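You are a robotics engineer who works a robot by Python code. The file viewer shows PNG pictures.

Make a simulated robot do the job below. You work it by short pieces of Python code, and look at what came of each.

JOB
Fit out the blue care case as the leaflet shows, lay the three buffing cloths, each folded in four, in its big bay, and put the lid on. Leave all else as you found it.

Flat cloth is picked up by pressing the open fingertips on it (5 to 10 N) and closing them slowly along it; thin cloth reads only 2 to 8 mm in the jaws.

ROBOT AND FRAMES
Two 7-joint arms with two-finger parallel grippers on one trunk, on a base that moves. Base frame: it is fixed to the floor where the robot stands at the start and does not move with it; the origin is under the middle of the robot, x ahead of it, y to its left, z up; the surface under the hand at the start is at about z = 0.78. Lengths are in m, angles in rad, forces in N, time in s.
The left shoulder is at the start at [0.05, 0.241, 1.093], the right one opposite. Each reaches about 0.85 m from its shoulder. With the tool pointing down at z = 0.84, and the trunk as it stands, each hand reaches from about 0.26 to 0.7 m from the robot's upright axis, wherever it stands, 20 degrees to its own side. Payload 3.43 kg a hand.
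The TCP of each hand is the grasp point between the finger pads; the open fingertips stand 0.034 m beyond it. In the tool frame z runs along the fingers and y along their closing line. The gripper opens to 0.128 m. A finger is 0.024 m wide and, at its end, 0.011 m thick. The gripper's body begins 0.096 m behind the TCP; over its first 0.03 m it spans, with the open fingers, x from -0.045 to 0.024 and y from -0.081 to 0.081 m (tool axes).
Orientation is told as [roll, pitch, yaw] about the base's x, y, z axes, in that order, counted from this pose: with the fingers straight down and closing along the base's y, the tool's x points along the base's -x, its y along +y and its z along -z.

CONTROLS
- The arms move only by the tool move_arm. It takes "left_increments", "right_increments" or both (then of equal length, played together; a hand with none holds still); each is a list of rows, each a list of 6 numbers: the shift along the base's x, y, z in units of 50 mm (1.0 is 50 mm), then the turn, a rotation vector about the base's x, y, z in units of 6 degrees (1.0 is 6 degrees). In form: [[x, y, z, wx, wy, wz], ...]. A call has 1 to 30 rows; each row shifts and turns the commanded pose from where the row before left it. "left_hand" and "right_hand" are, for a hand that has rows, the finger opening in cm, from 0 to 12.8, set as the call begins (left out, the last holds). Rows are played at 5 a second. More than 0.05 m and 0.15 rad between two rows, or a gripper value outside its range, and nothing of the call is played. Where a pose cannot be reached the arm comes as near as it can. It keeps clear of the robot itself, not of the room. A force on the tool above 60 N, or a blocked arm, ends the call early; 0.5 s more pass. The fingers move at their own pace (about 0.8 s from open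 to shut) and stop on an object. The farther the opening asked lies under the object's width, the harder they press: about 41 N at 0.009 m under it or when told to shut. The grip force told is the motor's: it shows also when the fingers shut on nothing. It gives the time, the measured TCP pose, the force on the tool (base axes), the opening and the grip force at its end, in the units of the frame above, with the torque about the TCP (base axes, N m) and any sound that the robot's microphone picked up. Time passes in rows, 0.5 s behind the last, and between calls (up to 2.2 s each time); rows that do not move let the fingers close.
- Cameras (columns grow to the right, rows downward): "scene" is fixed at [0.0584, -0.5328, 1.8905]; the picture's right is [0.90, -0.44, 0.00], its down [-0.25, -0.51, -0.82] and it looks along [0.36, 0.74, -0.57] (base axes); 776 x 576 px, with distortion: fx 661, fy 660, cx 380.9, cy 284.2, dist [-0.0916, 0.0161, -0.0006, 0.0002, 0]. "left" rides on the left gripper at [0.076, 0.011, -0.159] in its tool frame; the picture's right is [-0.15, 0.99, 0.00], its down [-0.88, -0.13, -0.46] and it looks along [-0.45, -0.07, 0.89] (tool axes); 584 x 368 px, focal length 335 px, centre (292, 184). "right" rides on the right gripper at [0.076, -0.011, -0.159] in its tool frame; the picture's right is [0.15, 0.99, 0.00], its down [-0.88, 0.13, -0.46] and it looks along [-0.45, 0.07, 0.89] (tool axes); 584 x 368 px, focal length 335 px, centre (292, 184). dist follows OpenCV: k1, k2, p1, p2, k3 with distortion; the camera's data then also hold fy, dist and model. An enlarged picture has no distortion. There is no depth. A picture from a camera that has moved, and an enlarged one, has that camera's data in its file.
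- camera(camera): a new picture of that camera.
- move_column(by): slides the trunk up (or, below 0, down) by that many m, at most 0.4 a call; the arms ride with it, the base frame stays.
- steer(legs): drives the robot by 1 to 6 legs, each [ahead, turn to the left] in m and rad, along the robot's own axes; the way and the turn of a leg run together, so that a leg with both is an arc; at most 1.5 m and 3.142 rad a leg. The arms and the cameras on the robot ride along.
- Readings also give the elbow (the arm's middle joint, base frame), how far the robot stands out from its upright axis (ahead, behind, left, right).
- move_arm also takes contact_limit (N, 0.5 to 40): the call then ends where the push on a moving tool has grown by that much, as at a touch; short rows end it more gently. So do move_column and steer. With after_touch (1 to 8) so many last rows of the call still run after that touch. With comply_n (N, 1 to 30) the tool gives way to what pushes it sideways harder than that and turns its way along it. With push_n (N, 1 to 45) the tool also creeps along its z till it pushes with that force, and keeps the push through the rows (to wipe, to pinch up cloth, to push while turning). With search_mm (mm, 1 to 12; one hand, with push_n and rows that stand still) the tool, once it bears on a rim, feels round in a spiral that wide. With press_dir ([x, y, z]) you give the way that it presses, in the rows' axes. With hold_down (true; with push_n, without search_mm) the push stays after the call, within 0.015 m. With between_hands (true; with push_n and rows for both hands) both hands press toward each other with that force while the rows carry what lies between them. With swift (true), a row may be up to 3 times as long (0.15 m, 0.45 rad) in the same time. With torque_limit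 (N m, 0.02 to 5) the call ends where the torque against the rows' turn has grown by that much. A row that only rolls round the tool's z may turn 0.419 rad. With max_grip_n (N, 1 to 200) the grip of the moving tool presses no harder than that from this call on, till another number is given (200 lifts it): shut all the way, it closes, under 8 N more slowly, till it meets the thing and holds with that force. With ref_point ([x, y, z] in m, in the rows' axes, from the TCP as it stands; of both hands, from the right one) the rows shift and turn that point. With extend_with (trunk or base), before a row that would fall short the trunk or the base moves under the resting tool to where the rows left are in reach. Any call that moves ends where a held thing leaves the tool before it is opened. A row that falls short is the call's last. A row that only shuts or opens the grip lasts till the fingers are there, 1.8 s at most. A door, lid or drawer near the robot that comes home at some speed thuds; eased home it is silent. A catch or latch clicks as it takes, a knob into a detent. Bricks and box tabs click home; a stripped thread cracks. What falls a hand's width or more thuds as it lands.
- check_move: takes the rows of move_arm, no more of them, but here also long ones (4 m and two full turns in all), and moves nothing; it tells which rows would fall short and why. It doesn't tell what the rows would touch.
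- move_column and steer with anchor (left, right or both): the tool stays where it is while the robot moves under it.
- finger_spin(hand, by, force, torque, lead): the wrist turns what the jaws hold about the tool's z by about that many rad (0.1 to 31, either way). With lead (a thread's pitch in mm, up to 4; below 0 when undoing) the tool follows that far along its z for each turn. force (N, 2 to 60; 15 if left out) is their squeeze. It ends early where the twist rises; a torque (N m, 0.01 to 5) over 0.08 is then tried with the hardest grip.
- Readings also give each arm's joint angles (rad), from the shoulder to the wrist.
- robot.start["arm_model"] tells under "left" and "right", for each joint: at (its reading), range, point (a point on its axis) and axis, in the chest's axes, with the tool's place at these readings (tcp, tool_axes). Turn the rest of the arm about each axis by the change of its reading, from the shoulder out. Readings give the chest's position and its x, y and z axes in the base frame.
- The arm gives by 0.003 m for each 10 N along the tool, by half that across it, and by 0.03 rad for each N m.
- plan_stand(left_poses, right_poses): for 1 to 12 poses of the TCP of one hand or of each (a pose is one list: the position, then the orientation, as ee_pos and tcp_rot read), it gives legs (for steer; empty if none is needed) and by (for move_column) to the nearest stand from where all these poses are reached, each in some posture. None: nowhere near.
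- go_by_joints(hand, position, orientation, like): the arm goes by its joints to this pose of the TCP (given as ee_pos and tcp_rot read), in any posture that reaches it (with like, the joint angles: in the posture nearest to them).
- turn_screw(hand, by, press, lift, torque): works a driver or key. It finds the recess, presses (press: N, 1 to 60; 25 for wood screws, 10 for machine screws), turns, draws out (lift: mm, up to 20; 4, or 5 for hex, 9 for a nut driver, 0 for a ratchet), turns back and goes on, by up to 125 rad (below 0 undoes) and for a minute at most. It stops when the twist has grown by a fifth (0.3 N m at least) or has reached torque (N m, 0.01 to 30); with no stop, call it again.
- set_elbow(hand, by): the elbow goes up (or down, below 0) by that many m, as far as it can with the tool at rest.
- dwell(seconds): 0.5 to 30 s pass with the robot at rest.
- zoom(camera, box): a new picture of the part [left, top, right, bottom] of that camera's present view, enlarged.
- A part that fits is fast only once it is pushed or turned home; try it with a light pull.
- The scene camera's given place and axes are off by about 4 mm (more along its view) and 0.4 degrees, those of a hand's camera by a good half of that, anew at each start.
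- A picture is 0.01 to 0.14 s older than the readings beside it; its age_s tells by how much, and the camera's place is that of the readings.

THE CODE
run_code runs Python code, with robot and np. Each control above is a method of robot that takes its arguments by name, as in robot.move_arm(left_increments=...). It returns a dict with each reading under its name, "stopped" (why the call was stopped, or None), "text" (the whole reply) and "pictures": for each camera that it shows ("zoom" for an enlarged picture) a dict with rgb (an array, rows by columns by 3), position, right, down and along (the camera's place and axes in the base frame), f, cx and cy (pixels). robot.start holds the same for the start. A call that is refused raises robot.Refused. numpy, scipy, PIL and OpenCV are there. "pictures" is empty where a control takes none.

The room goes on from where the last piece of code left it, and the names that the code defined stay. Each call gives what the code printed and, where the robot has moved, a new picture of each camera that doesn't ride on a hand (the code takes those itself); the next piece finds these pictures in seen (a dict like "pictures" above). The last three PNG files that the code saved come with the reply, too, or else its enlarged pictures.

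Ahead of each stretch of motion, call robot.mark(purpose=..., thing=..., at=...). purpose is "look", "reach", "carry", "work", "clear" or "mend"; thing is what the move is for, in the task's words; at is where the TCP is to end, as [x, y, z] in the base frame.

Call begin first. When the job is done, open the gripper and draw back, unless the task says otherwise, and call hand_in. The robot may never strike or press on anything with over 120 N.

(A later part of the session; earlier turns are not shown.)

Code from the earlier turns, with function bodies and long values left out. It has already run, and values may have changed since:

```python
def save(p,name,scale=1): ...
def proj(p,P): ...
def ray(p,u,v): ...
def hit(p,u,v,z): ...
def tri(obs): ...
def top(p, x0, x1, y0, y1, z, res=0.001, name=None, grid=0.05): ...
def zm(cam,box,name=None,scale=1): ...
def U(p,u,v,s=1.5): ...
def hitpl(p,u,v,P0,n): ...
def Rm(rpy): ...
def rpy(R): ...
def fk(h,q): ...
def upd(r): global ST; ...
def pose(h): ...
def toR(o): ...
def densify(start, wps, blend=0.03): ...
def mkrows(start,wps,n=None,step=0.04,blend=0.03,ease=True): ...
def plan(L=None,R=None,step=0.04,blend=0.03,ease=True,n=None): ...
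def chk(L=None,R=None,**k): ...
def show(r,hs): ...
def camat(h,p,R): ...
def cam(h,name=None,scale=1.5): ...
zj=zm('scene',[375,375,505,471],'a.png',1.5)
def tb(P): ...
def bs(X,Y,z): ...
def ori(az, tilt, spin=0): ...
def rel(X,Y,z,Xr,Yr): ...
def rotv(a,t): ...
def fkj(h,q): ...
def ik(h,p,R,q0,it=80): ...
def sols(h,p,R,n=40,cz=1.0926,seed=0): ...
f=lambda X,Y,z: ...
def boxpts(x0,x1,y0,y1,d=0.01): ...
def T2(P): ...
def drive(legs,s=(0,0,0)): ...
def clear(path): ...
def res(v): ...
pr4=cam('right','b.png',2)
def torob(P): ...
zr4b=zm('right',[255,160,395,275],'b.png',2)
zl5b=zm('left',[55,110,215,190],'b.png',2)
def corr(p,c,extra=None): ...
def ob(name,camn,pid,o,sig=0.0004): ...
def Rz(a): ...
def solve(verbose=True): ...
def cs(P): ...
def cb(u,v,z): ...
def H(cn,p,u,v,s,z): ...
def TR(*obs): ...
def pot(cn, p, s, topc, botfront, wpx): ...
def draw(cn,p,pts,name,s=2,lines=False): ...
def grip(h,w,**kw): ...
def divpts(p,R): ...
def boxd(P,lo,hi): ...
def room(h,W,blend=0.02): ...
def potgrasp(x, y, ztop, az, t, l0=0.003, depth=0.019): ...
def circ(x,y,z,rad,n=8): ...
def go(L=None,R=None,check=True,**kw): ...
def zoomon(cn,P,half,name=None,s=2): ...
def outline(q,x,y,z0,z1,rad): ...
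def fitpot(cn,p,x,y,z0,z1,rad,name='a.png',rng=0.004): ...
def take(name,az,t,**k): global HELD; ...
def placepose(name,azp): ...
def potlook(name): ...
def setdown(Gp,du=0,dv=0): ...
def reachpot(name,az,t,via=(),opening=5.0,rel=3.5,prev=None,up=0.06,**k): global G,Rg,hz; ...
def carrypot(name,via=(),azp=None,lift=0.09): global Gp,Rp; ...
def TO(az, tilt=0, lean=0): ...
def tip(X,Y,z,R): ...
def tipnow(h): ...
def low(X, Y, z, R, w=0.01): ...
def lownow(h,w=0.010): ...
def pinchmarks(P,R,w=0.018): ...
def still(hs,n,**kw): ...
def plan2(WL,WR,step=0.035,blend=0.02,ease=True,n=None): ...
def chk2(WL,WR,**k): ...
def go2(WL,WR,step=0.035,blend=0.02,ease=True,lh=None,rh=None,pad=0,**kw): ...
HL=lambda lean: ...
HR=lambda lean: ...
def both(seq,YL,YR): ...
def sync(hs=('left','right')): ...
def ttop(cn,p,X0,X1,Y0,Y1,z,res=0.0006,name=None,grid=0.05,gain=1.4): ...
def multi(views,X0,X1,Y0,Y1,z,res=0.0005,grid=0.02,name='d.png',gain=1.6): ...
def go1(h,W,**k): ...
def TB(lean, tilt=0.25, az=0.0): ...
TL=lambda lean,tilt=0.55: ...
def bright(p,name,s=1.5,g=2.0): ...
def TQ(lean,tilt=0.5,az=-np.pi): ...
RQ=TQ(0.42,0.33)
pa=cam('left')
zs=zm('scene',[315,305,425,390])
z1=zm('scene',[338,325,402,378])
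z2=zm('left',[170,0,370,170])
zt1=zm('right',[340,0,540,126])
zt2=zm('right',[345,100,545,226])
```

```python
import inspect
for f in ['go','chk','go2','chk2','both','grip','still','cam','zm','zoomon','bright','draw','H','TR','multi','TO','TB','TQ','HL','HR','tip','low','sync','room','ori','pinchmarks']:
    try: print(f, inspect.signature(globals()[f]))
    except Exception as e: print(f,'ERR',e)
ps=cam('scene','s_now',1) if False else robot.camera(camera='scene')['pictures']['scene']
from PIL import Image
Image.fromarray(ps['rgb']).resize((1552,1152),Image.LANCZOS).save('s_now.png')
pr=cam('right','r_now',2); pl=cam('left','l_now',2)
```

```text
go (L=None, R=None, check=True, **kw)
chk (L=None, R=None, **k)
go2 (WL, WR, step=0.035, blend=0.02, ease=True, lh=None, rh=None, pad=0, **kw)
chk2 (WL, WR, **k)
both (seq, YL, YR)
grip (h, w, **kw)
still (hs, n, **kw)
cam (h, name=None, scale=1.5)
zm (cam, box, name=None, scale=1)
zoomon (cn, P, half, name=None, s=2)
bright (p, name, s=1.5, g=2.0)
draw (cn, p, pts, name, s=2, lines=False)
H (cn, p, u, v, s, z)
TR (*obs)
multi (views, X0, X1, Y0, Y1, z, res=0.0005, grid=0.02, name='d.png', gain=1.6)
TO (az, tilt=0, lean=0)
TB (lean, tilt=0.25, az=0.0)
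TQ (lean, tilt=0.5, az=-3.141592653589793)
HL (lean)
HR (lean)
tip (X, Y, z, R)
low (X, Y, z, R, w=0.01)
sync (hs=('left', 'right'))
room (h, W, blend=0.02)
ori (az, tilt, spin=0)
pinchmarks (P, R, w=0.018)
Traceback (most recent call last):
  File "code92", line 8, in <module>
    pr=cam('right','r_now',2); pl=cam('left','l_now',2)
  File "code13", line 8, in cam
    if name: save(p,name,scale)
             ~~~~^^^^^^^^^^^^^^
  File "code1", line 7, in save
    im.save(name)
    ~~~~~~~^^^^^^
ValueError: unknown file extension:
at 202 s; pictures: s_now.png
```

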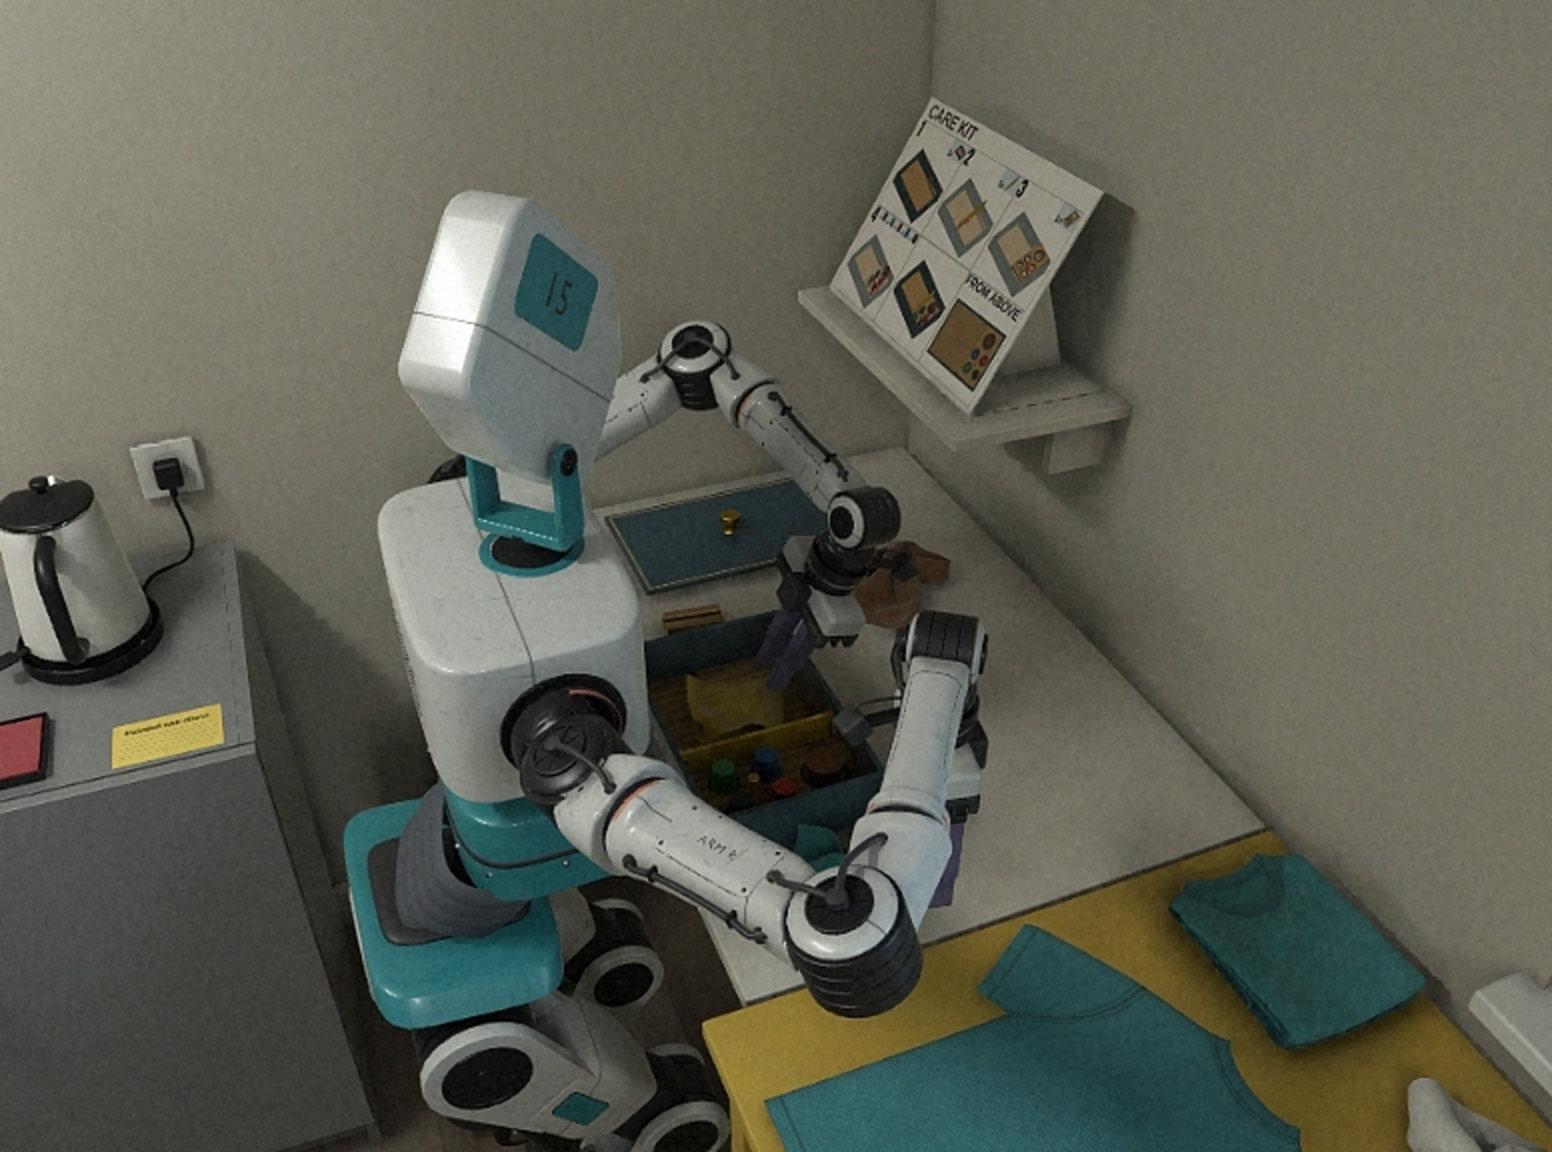

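```python
pr=cam('right'); pl=cam('left')
bright(pr,'r_now.png',2,2.0); bright(pl,'l_now.png',2,2.0)
print(tb(pr['position']),tb(pl['position']))
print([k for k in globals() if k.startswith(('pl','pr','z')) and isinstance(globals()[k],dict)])
```

```text
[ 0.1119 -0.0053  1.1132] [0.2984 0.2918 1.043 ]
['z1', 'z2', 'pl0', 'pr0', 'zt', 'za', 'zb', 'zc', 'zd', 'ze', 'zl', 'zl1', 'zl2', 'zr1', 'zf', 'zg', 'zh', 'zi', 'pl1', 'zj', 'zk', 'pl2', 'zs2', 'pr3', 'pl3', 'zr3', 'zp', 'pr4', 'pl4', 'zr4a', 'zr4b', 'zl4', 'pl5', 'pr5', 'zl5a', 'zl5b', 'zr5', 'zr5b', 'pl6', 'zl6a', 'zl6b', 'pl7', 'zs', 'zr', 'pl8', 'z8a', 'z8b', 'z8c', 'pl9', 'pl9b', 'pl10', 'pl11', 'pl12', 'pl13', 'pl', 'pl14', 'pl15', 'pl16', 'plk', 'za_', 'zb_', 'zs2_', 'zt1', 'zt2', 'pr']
at 202 s; pictures: r_now.png, l_now.png
```

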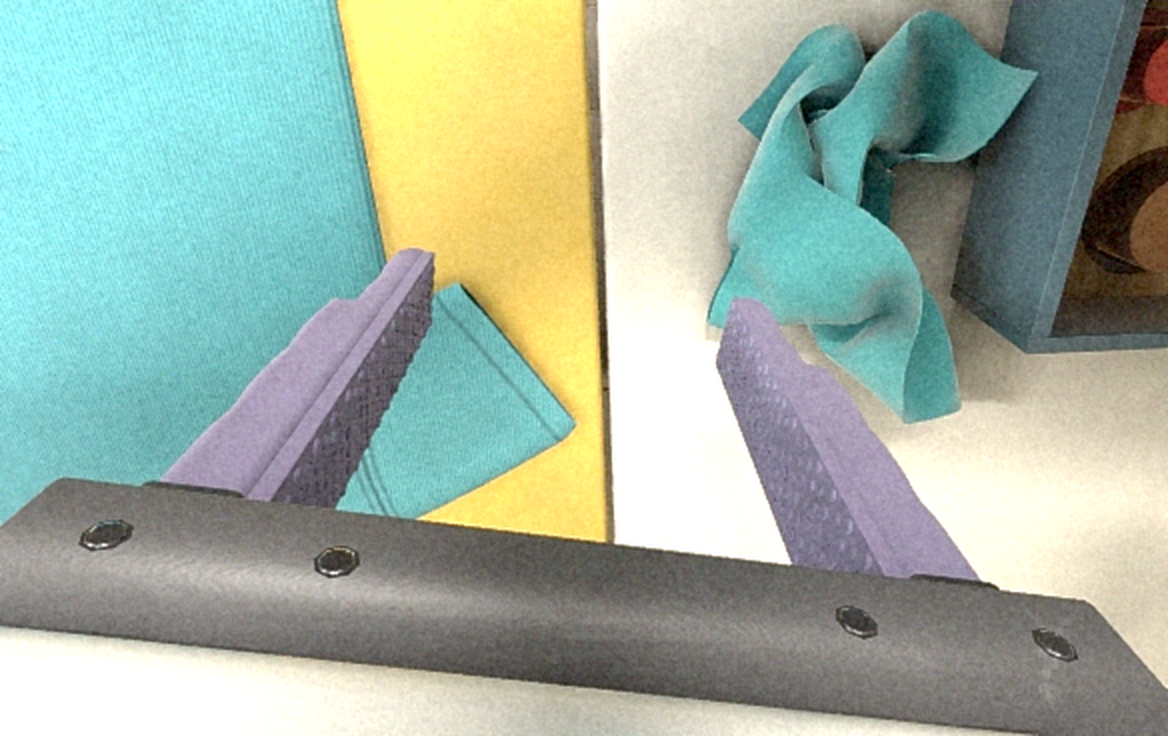

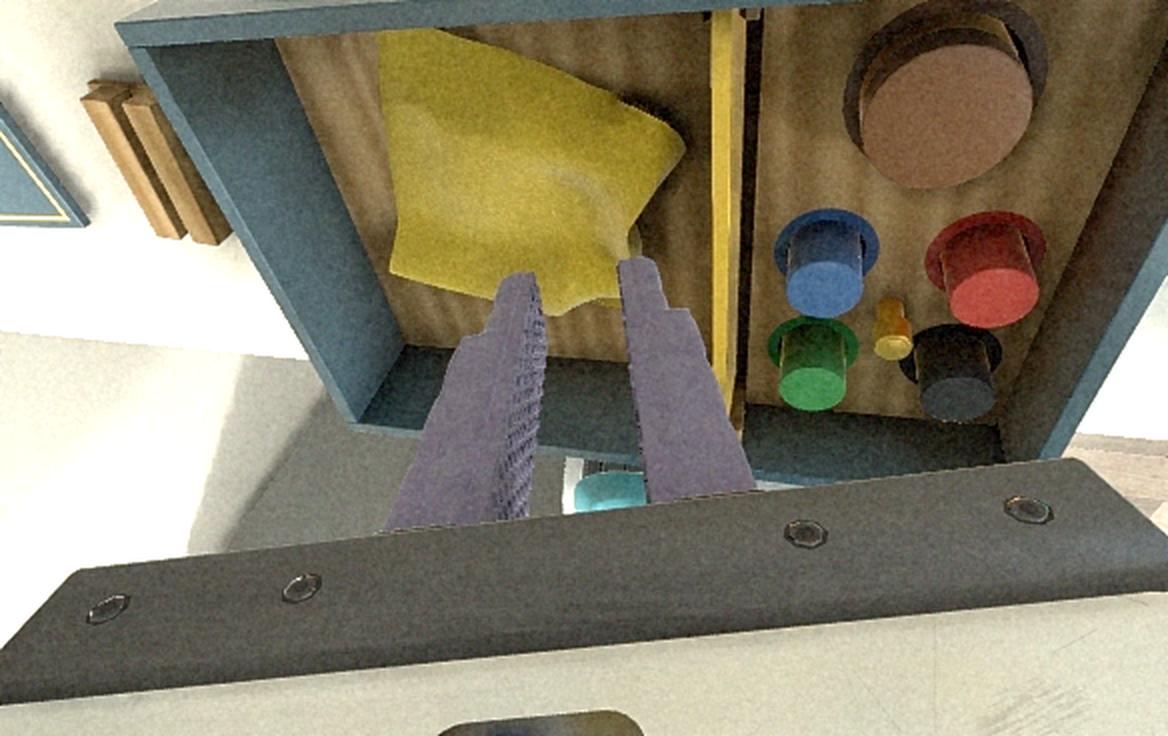

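```python
zt3=zm('right',[335,0,535,126]); bright(zt3,'zt3.png',2,1.6)
zt4=zm('right',[335,100,535,226]); bright(zt4,'zt4.png',2,1.6)
print(zt3['rgb'].shape)
```

```text
(368, 584, 3)
at 202 s; pictures: zt3.png, zt4.png
```

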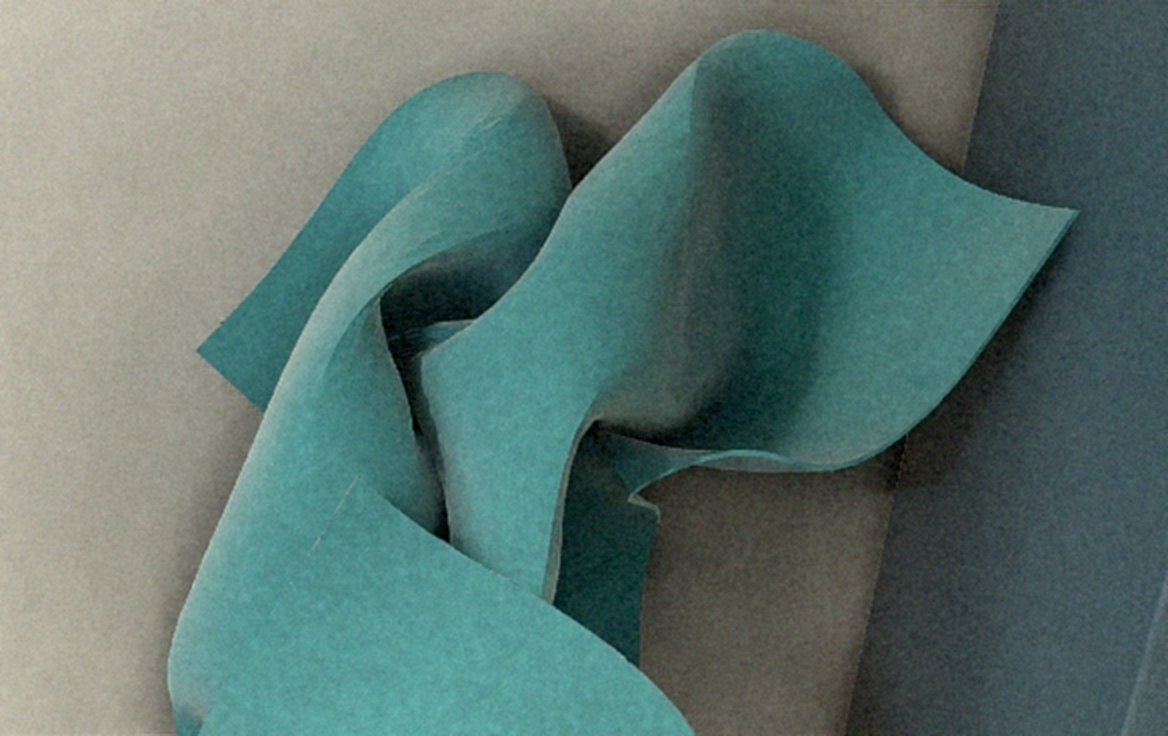

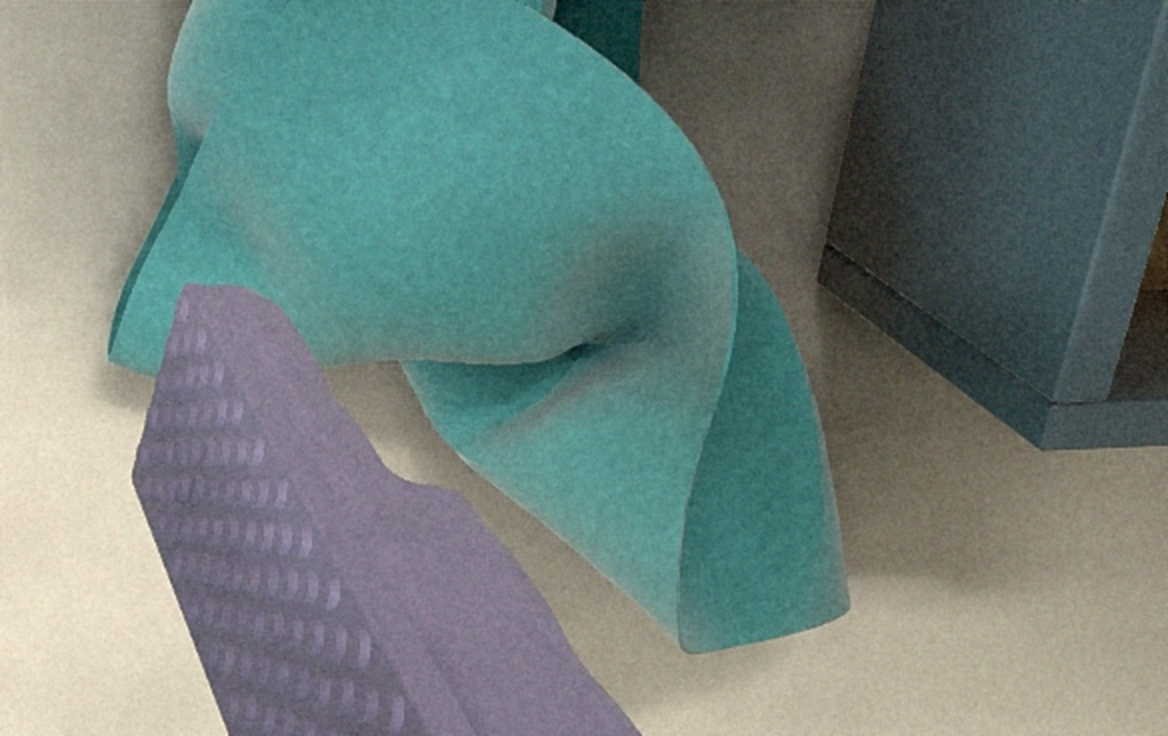

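```python
R3=TO(-1.2,0.05,0)
W=[tip(0.278,0.168,0.885,R3)]
print(chk(L=W))
robot.mark(purpose='reach',thing='teal buffing cloth',at=list(map(float,W[-1][0])))
r=go(L=W,lh=3.6)
pl17=cam('left'); bright(pl17,'pl17.png',2,1.8)
pr17=cam('right'); bright(pr17,'pr17.png',2,1.6)
print(tipnow('left'))
```

```text
every row is in reach
t=205.9 stop=None
 l p=[0.6987, 0.3635, 0.9196] o=[0.0, -0.052, -1.286] F=[-0.5, 2.0, -0.4] T=[-0.35, -0.02, 0.18] w=0.0364 g=0.2 el=[0.588, 0.646, 1.23] q=[2.06, -0.22, -2.06, 1.18, 2.27, -1.23, -0.04] 
  chest [0.2591, 0.5157, 1.0968] ["left joints allow a turn about the tool's z of: [2.967, -0.698]", 'stops so far: 1']
[0.2782 0.1676 0.8856]
at 206 s; pictures: scene, pl17.png, pr17.png
```

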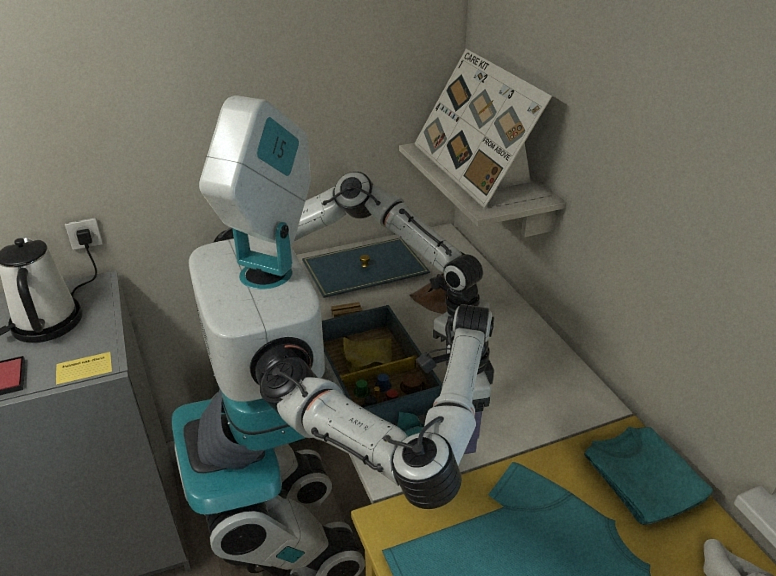

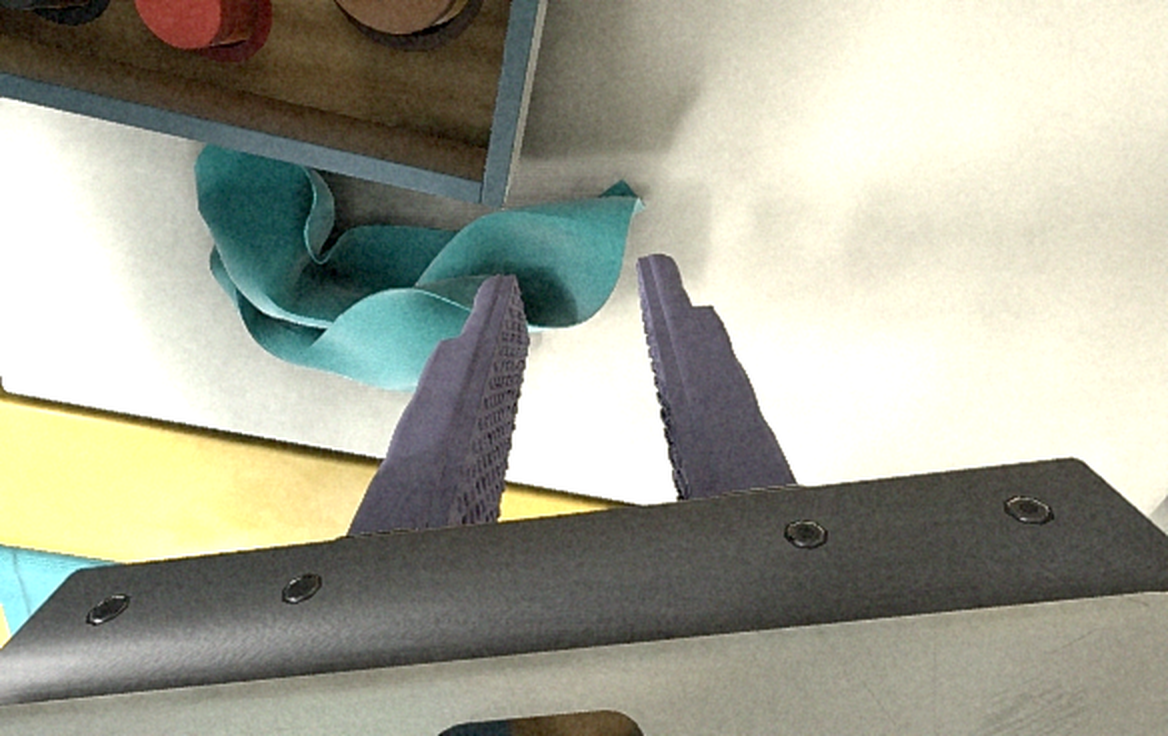

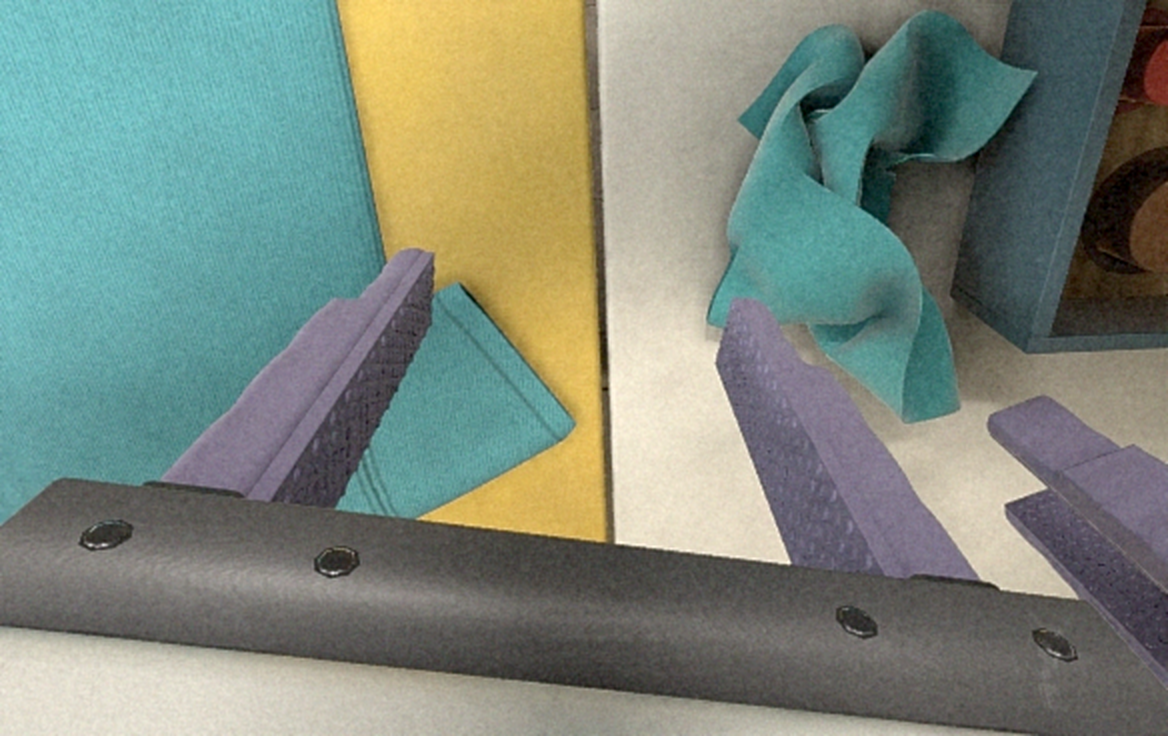

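```python
zl17=zm('left',[190,70,350,171]); bright(zl17,'zl17.png',2,1.6)
zl17b=zm('left',[85,65,285,191]); bright(zl17b,'zl17b.png',2,1.8)
```

```text
at 206 s; pictures: zl17.png, zl17b.png
```

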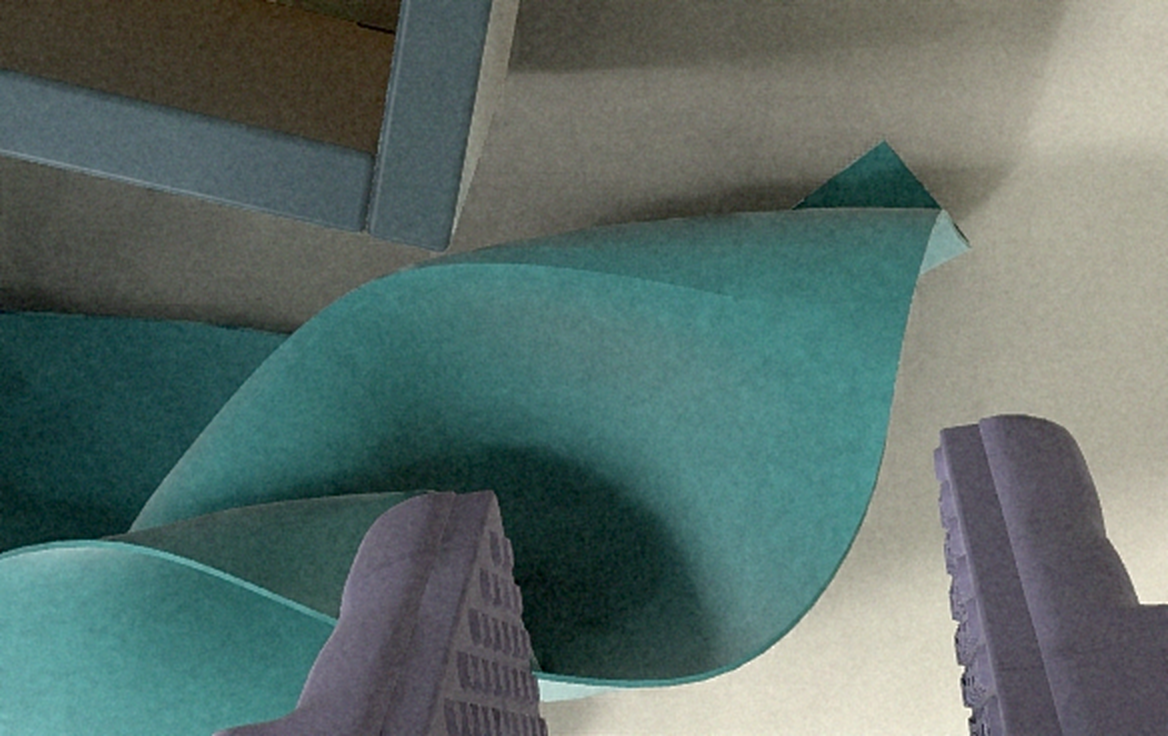

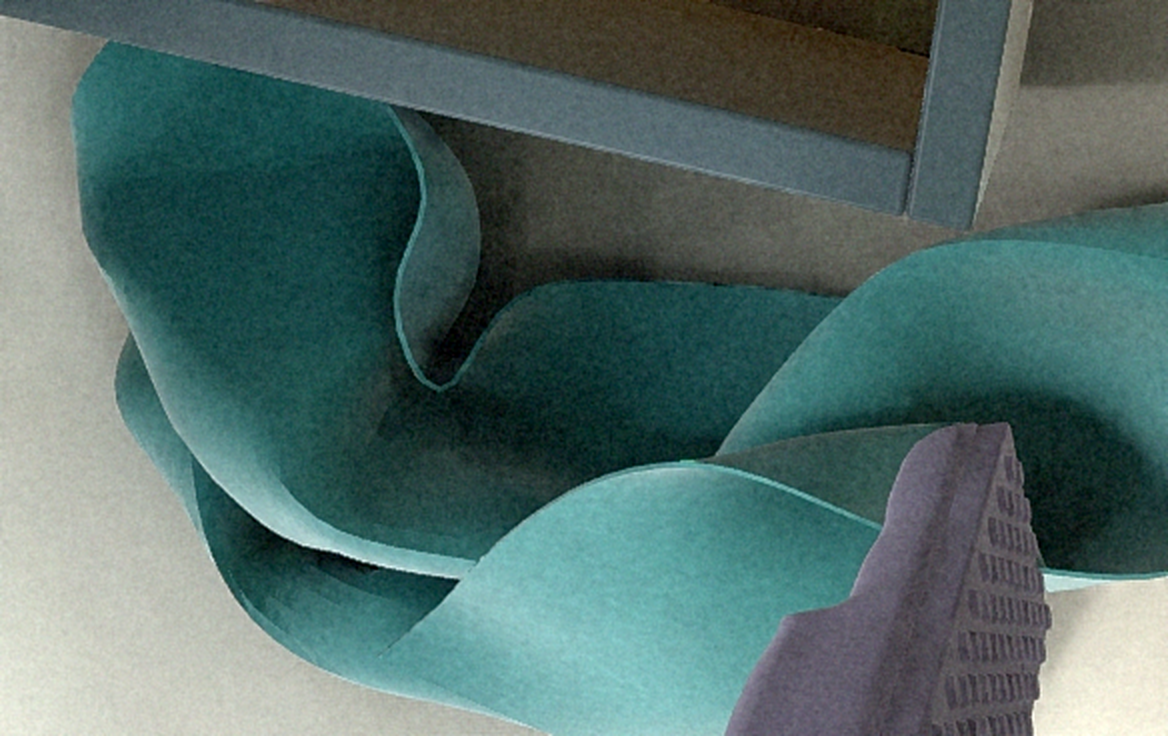

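```python
print(TR(('left',zl17,940,210,2),('right',zt4,850,607,2)))
for n,(u,v) in dict(T3=(884,140),e1=(792,208),fold=(968,245),e2=(922,272),edge=(290,333),edge2=(0,312)).items():
    print(n,[np.round(H('left',zl17,u,v,2,z),4) for z in (0.781,0.79)])
print('T4',TR(('left',zl17b,380,656,2),('right',zt3,357,478,2)))
print('notch',TR(('left',zl17b,440,388,2),('right',zt3,595,422,2)))
print('curl',TR(('left',zl17,720,675,2),('right',zt4,685,645,2)))
```

```text
(array([0.721 , 0.3755, 0.8096]), [array([1.6, 1.5]), array([ 0.7, -1.2])])
T3 [array([0.7161, 0.3755, 0.781 ]), array([0.7152, 0.3777, 0.79  ])]
e1 [array([0.7064, 0.3658, 0.781 ]), array([0.7058, 0.3683, 0.79  ])]
fold [array([0.7286, 0.3643, 0.781 ]), array([0.7273, 0.3668, 0.79  ])]
e2 [array([0.7236, 0.3602, 0.781 ]), array([0.7224, 0.3628, 0.79  ])]
edge [array([0.6467, 0.3415, 0.781 ]), array([0.6479, 0.3447, 0.79  ])]
edge2 [array([0.611 , 0.3392, 0.781 ]), array([0.6132, 0.3425, 0.79  ])]
T4 (array([0.5833, 0.2861, 0.8132]), [array([-0.4, -0.3]), array([-0.3,  0.5])])
notch (array([0.5862, 0.3256, 0.7959]), [array([-9.3, -6.4]), array([-6.4,  9.4])])
curl (array([0.7026, 0.3316, 0.8422]), [array([1.8, 1.7]), array([ 0.7, -1.5])])
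at 206 s; pictures: none, as the robot has not moved
```

```python
for n,(u,v) in dict(T2=(197,350),e1=(290,240),e2=(380,130),f=(265,410)).items():
    print(n,np.round(tb(H('right',zt3,u,v,2,0.781)),4))
for (u,v) in [(440,170),(380,225),(320,300),(265,410),(210,550)]:
    print((u,v),[np.round(tb(H('right',zt3,u,v,2,z)),4) for z in (0.795,0.805,0.815)])
for (u,v) in [(115,390),(190,520),(235,590),(350,680),(520,730)]:
    print('L',(u,v),[np.round(tb(H('left',zl17b,u,v,2,z)),4) for z in (0.795,0.805,0.815)])
multi([('right',zt3),('left',zl17b)],0.08,0.24,0.04,0.2,0.81,0.00025,0.02,'d.png',1.8)
```

```text
T2 [0.1543 0.0643 0.781 ]
e1 [0.1388 0.0779 0.781 ]
e2 [0.124  0.0903 0.781 ]
f [0.1641 0.0758 0.781 ]
(440, 170) [array([0.1291, 0.0956, 0.795 ]), array([0.1285, 0.0925, 0.805 ]), array([0.1279, 0.0893, 0.815 ])]
(380, 225) [array([0.1362, 0.0876, 0.795 ]), array([0.1354, 0.0847, 0.805 ]), array([0.1345, 0.0817, 0.815 ])]
(320, 300) [array([0.1462, 0.0795, 0.795 ]), array([0.1451, 0.0769, 0.805 ]), array([0.1439, 0.0742, 0.815 ])]
(265, 410) [array([0.1618, 0.0724, 0.795 ]), array([0.1602, 0.0699, 0.805 ]), array([0.1585, 0.0675, 0.815 ])]
(210, 550) [array([0.1829, 0.0651, 0.795 ]), array([0.1806, 0.0629, 0.805 ]), array([0.1783, 0.0607, 0.815 ])]
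L (115, 390) [array([0.1235, 0.1085, 0.795 ]), array([0.1282, 0.1136, 0.805 ]), array([0.133 , 0.1187, 0.815 ])]
L (190, 520) [array([0.1339, 0.0887, 0.795 ]), array([0.1383, 0.0945, 0.805 ]), array([0.1427, 0.1003, 0.815 ])]
L (235, 590) [array([0.1406, 0.0776, 0.795 ]), array([0.1447, 0.0838, 0.805 ]), array([0.1489, 0.09  , 0.815 ])]
L (350, 680) [array([0.1587, 0.0646, 0.795 ]), array([0.1622, 0.0713, 0.805 ]), array([0.1657, 0.0779, 0.815 ])]
L (520, 730) [array([0.1865, 0.0611, 0.795 ]), array([0.189 , 0.0678, 0.805 ]), array([0.1915, 0.0746, 0.815 ])]
at 206 s; pictures: d.png
```

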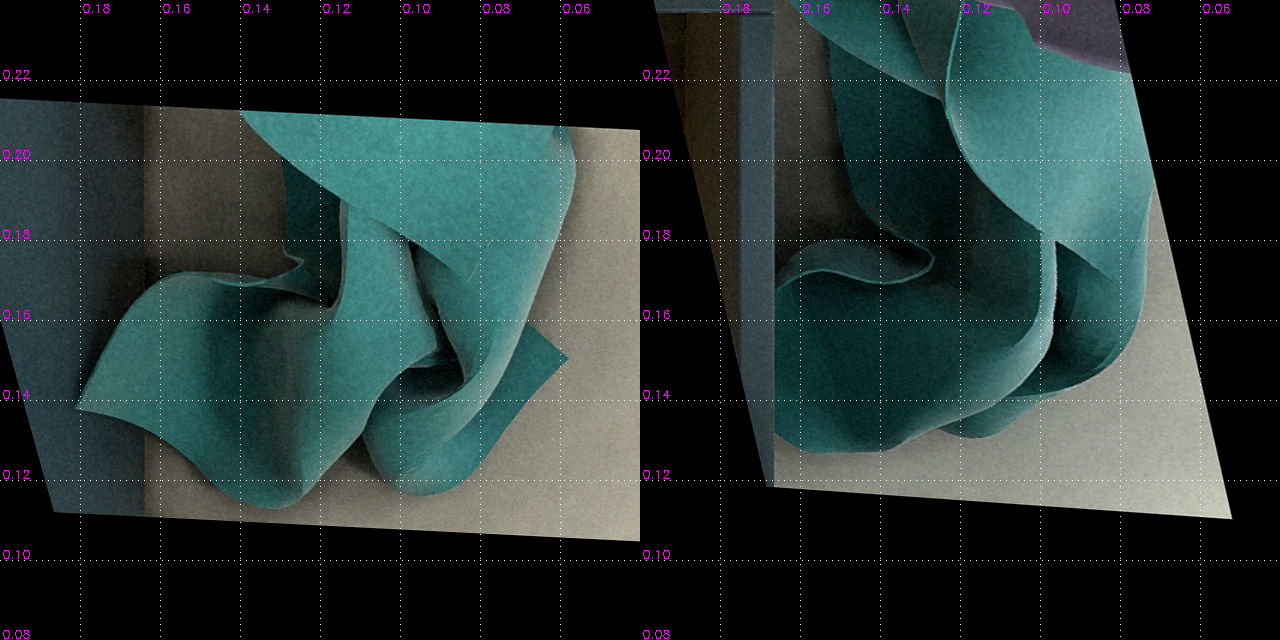

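```python
R3=TO(-2.79,0.12,0)
W=[tip(0.291,0.177,0.853,R3),low(0.2835,0.1745,0.7845,R3)]
print(chk(L=W))
robot.mark(purpose='reach',thing='teal buffing cloth',at=list(map(float,W[-1][0])))
r=go(L=W,lh=4.0,blend=0.008)
pl18=cam('left'); bright(pl18,'pl18.png',2,1.8)
zr18=zm('right',[385,110,545,211]); bright(zr18,'zr18.png',2,1.6)
print(tipnow('left'))
```

```text
every row is in reach
t=209.6 stop=None
 l p=[0.7011, 0.3666, 0.8204] o=[0.004, -0.119, -2.875] F=[1.8, 1.6, -2.4] T=[-0.2, 0.4, 0.24] w=0.0403 g=0.0 el=[0.618, 0.645, 1.129] q=[1.71, -0.21, -1.95, 1.03, 2.03, -1.3, -1.66] 
  chest [0.259, 0.5156, 1.0961] ["left joints allow a turn about the tool's z of: [1.396, -2.443]", 'stops so far: 1']
[0.2759 0.171  0.7866]
at 210 s; pictures: scene, pl18.png, zr18.png
```

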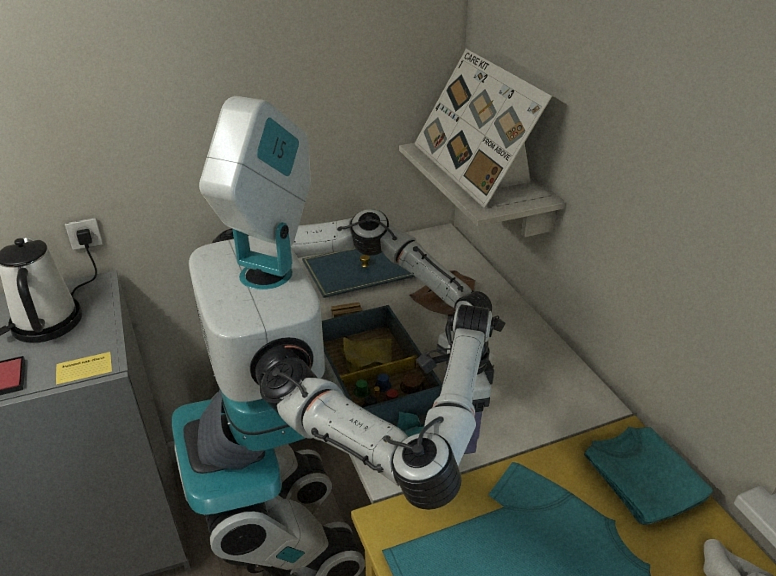

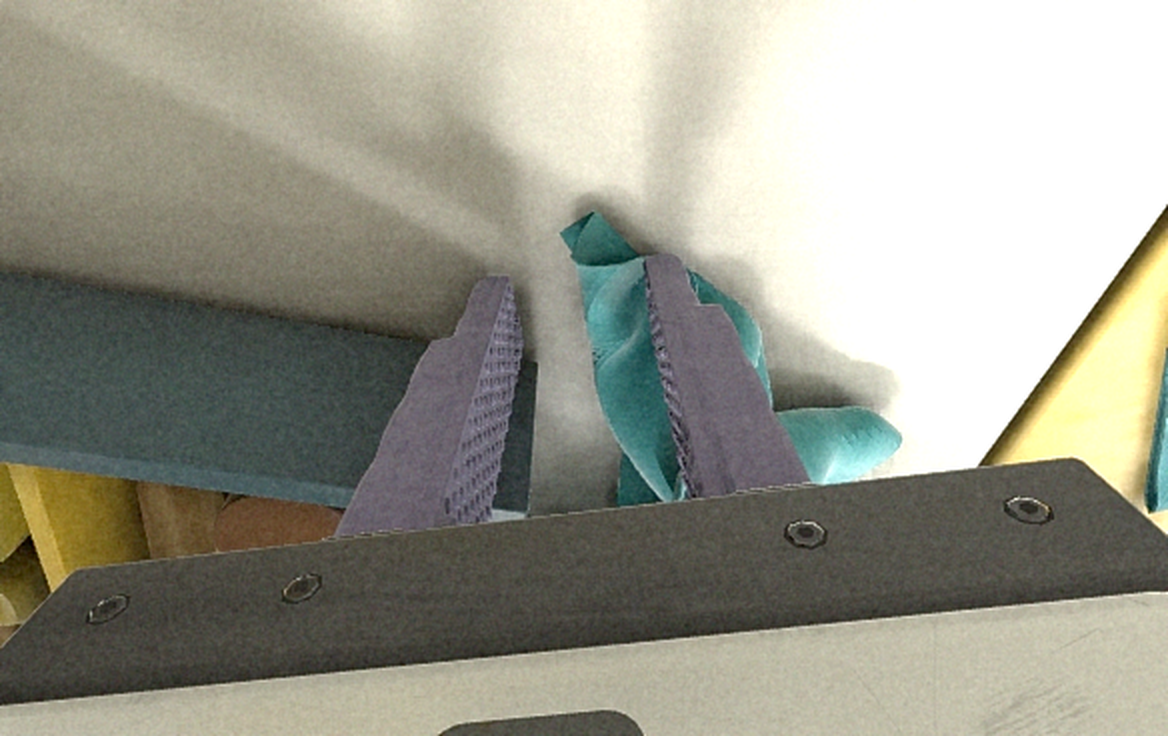

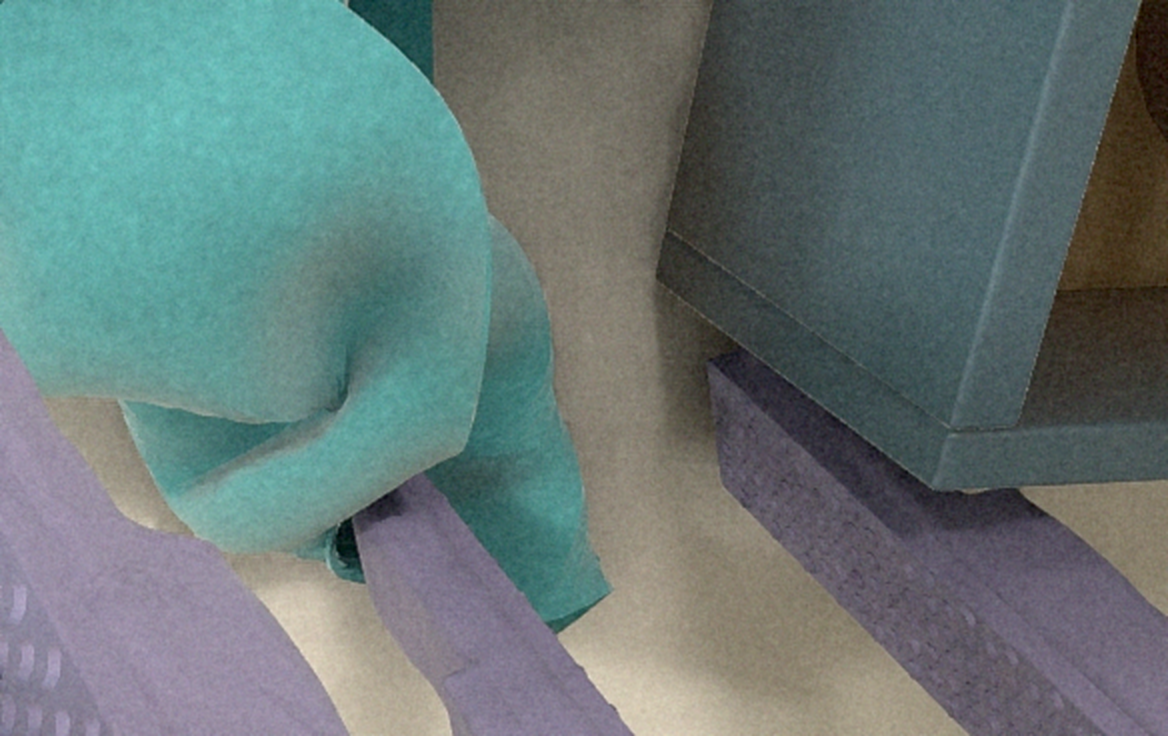

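```python
zl18=zm('left',[220,90,400,203]); bright(zl18,'zl18.png',2,1.6)
print(tb(TR(('left',pl18,582,262,2),('right',zr18,610,592,2))[0]))
print(tb(H('left',pl18,560,233,2,0.781)),tb(H('left',pl18,594,212,2,0.781)))
```

```text
[0.2922 0.1752 0.795 ]
[0.2946 0.1812 0.781 ] [0.303  0.1726 0.781 ]
at 210 s; pictures: zl18.png
```

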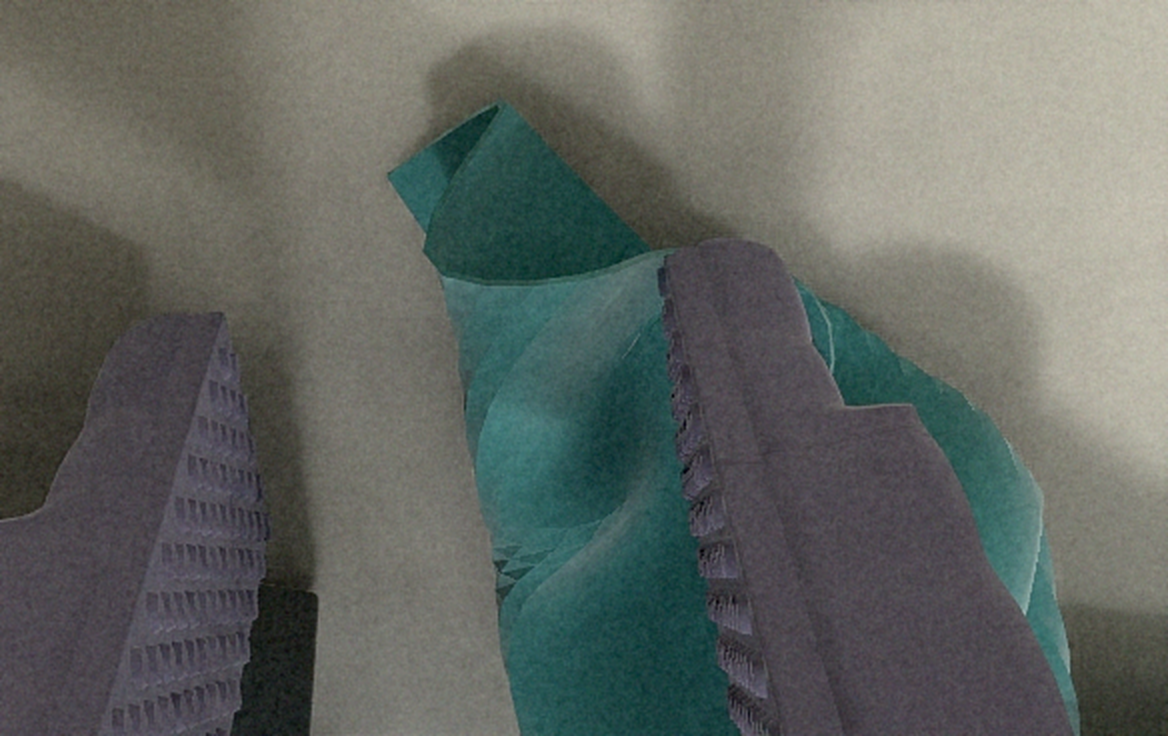

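```python
robot.mark(purpose='work',thing='teal buffing cloth',at=list(map(float,pose('left')[0])))
r=still(['left'],4,push_n=6,press_dir=[0,0,-1])
r=still(['left'],7,push_n=6,press_dir=[0,0,-1],left_hand=0,max_grip_n=7.5)
zl19=zm('left',[220,90,400,203]); bright(zl19,'zl19.png',2,1.6)
zr19=zm('right',[385,110,545,211]); bright(zr19,'zr19.png',2,1.6)
print(tipnow('left'))
```

```text
t=210.6 stop=None
 l p=[0.701, 0.3661, 0.8164] o=[0.011, -0.119, -2.875] F=[0.3, 1.2, 7.2] T=[-0.38, 0.34, 0.25] w=0.0403 g=0.0 el=[0.619, 0.645, 1.126] q=[1.7, -0.21, -1.95, 1.03, 2.02, -1.29, -1.66] 
  chest [0.2585, 0.5158, 1.0962] ["left joints allow a turn about the tool's z of: [1.396, -2.443]", 'stops so far: 1']
{'left': array([0.2833, 0.173 , 0.7817])}
t=214.2 stop=None
 l p=[0.7014, 0.3657, 0.8171] o=[0.011, -0.119, -2.875] F=[1.0, -0.4, 5.6] T=[-0.23, 0.21, 0.21] w=0.0022 g=22.4 el=[0.619, 0.645, 1.126] q=[1.7, -0.21, -1.94, 1.03, 2.01, -1.3, -1.66] 
  chest [0.2587, 0.5156, 1.0961] ["left joints allow a turn about the tool's z of: [1.396, -2.618]", 'stops so far: 1']
{'left': array([0.2838, 0.1727, 0.7824])}
[0.2764 0.1699 0.7833]
at 214 s; pictures: scene, zl19.png, zr19.png
```

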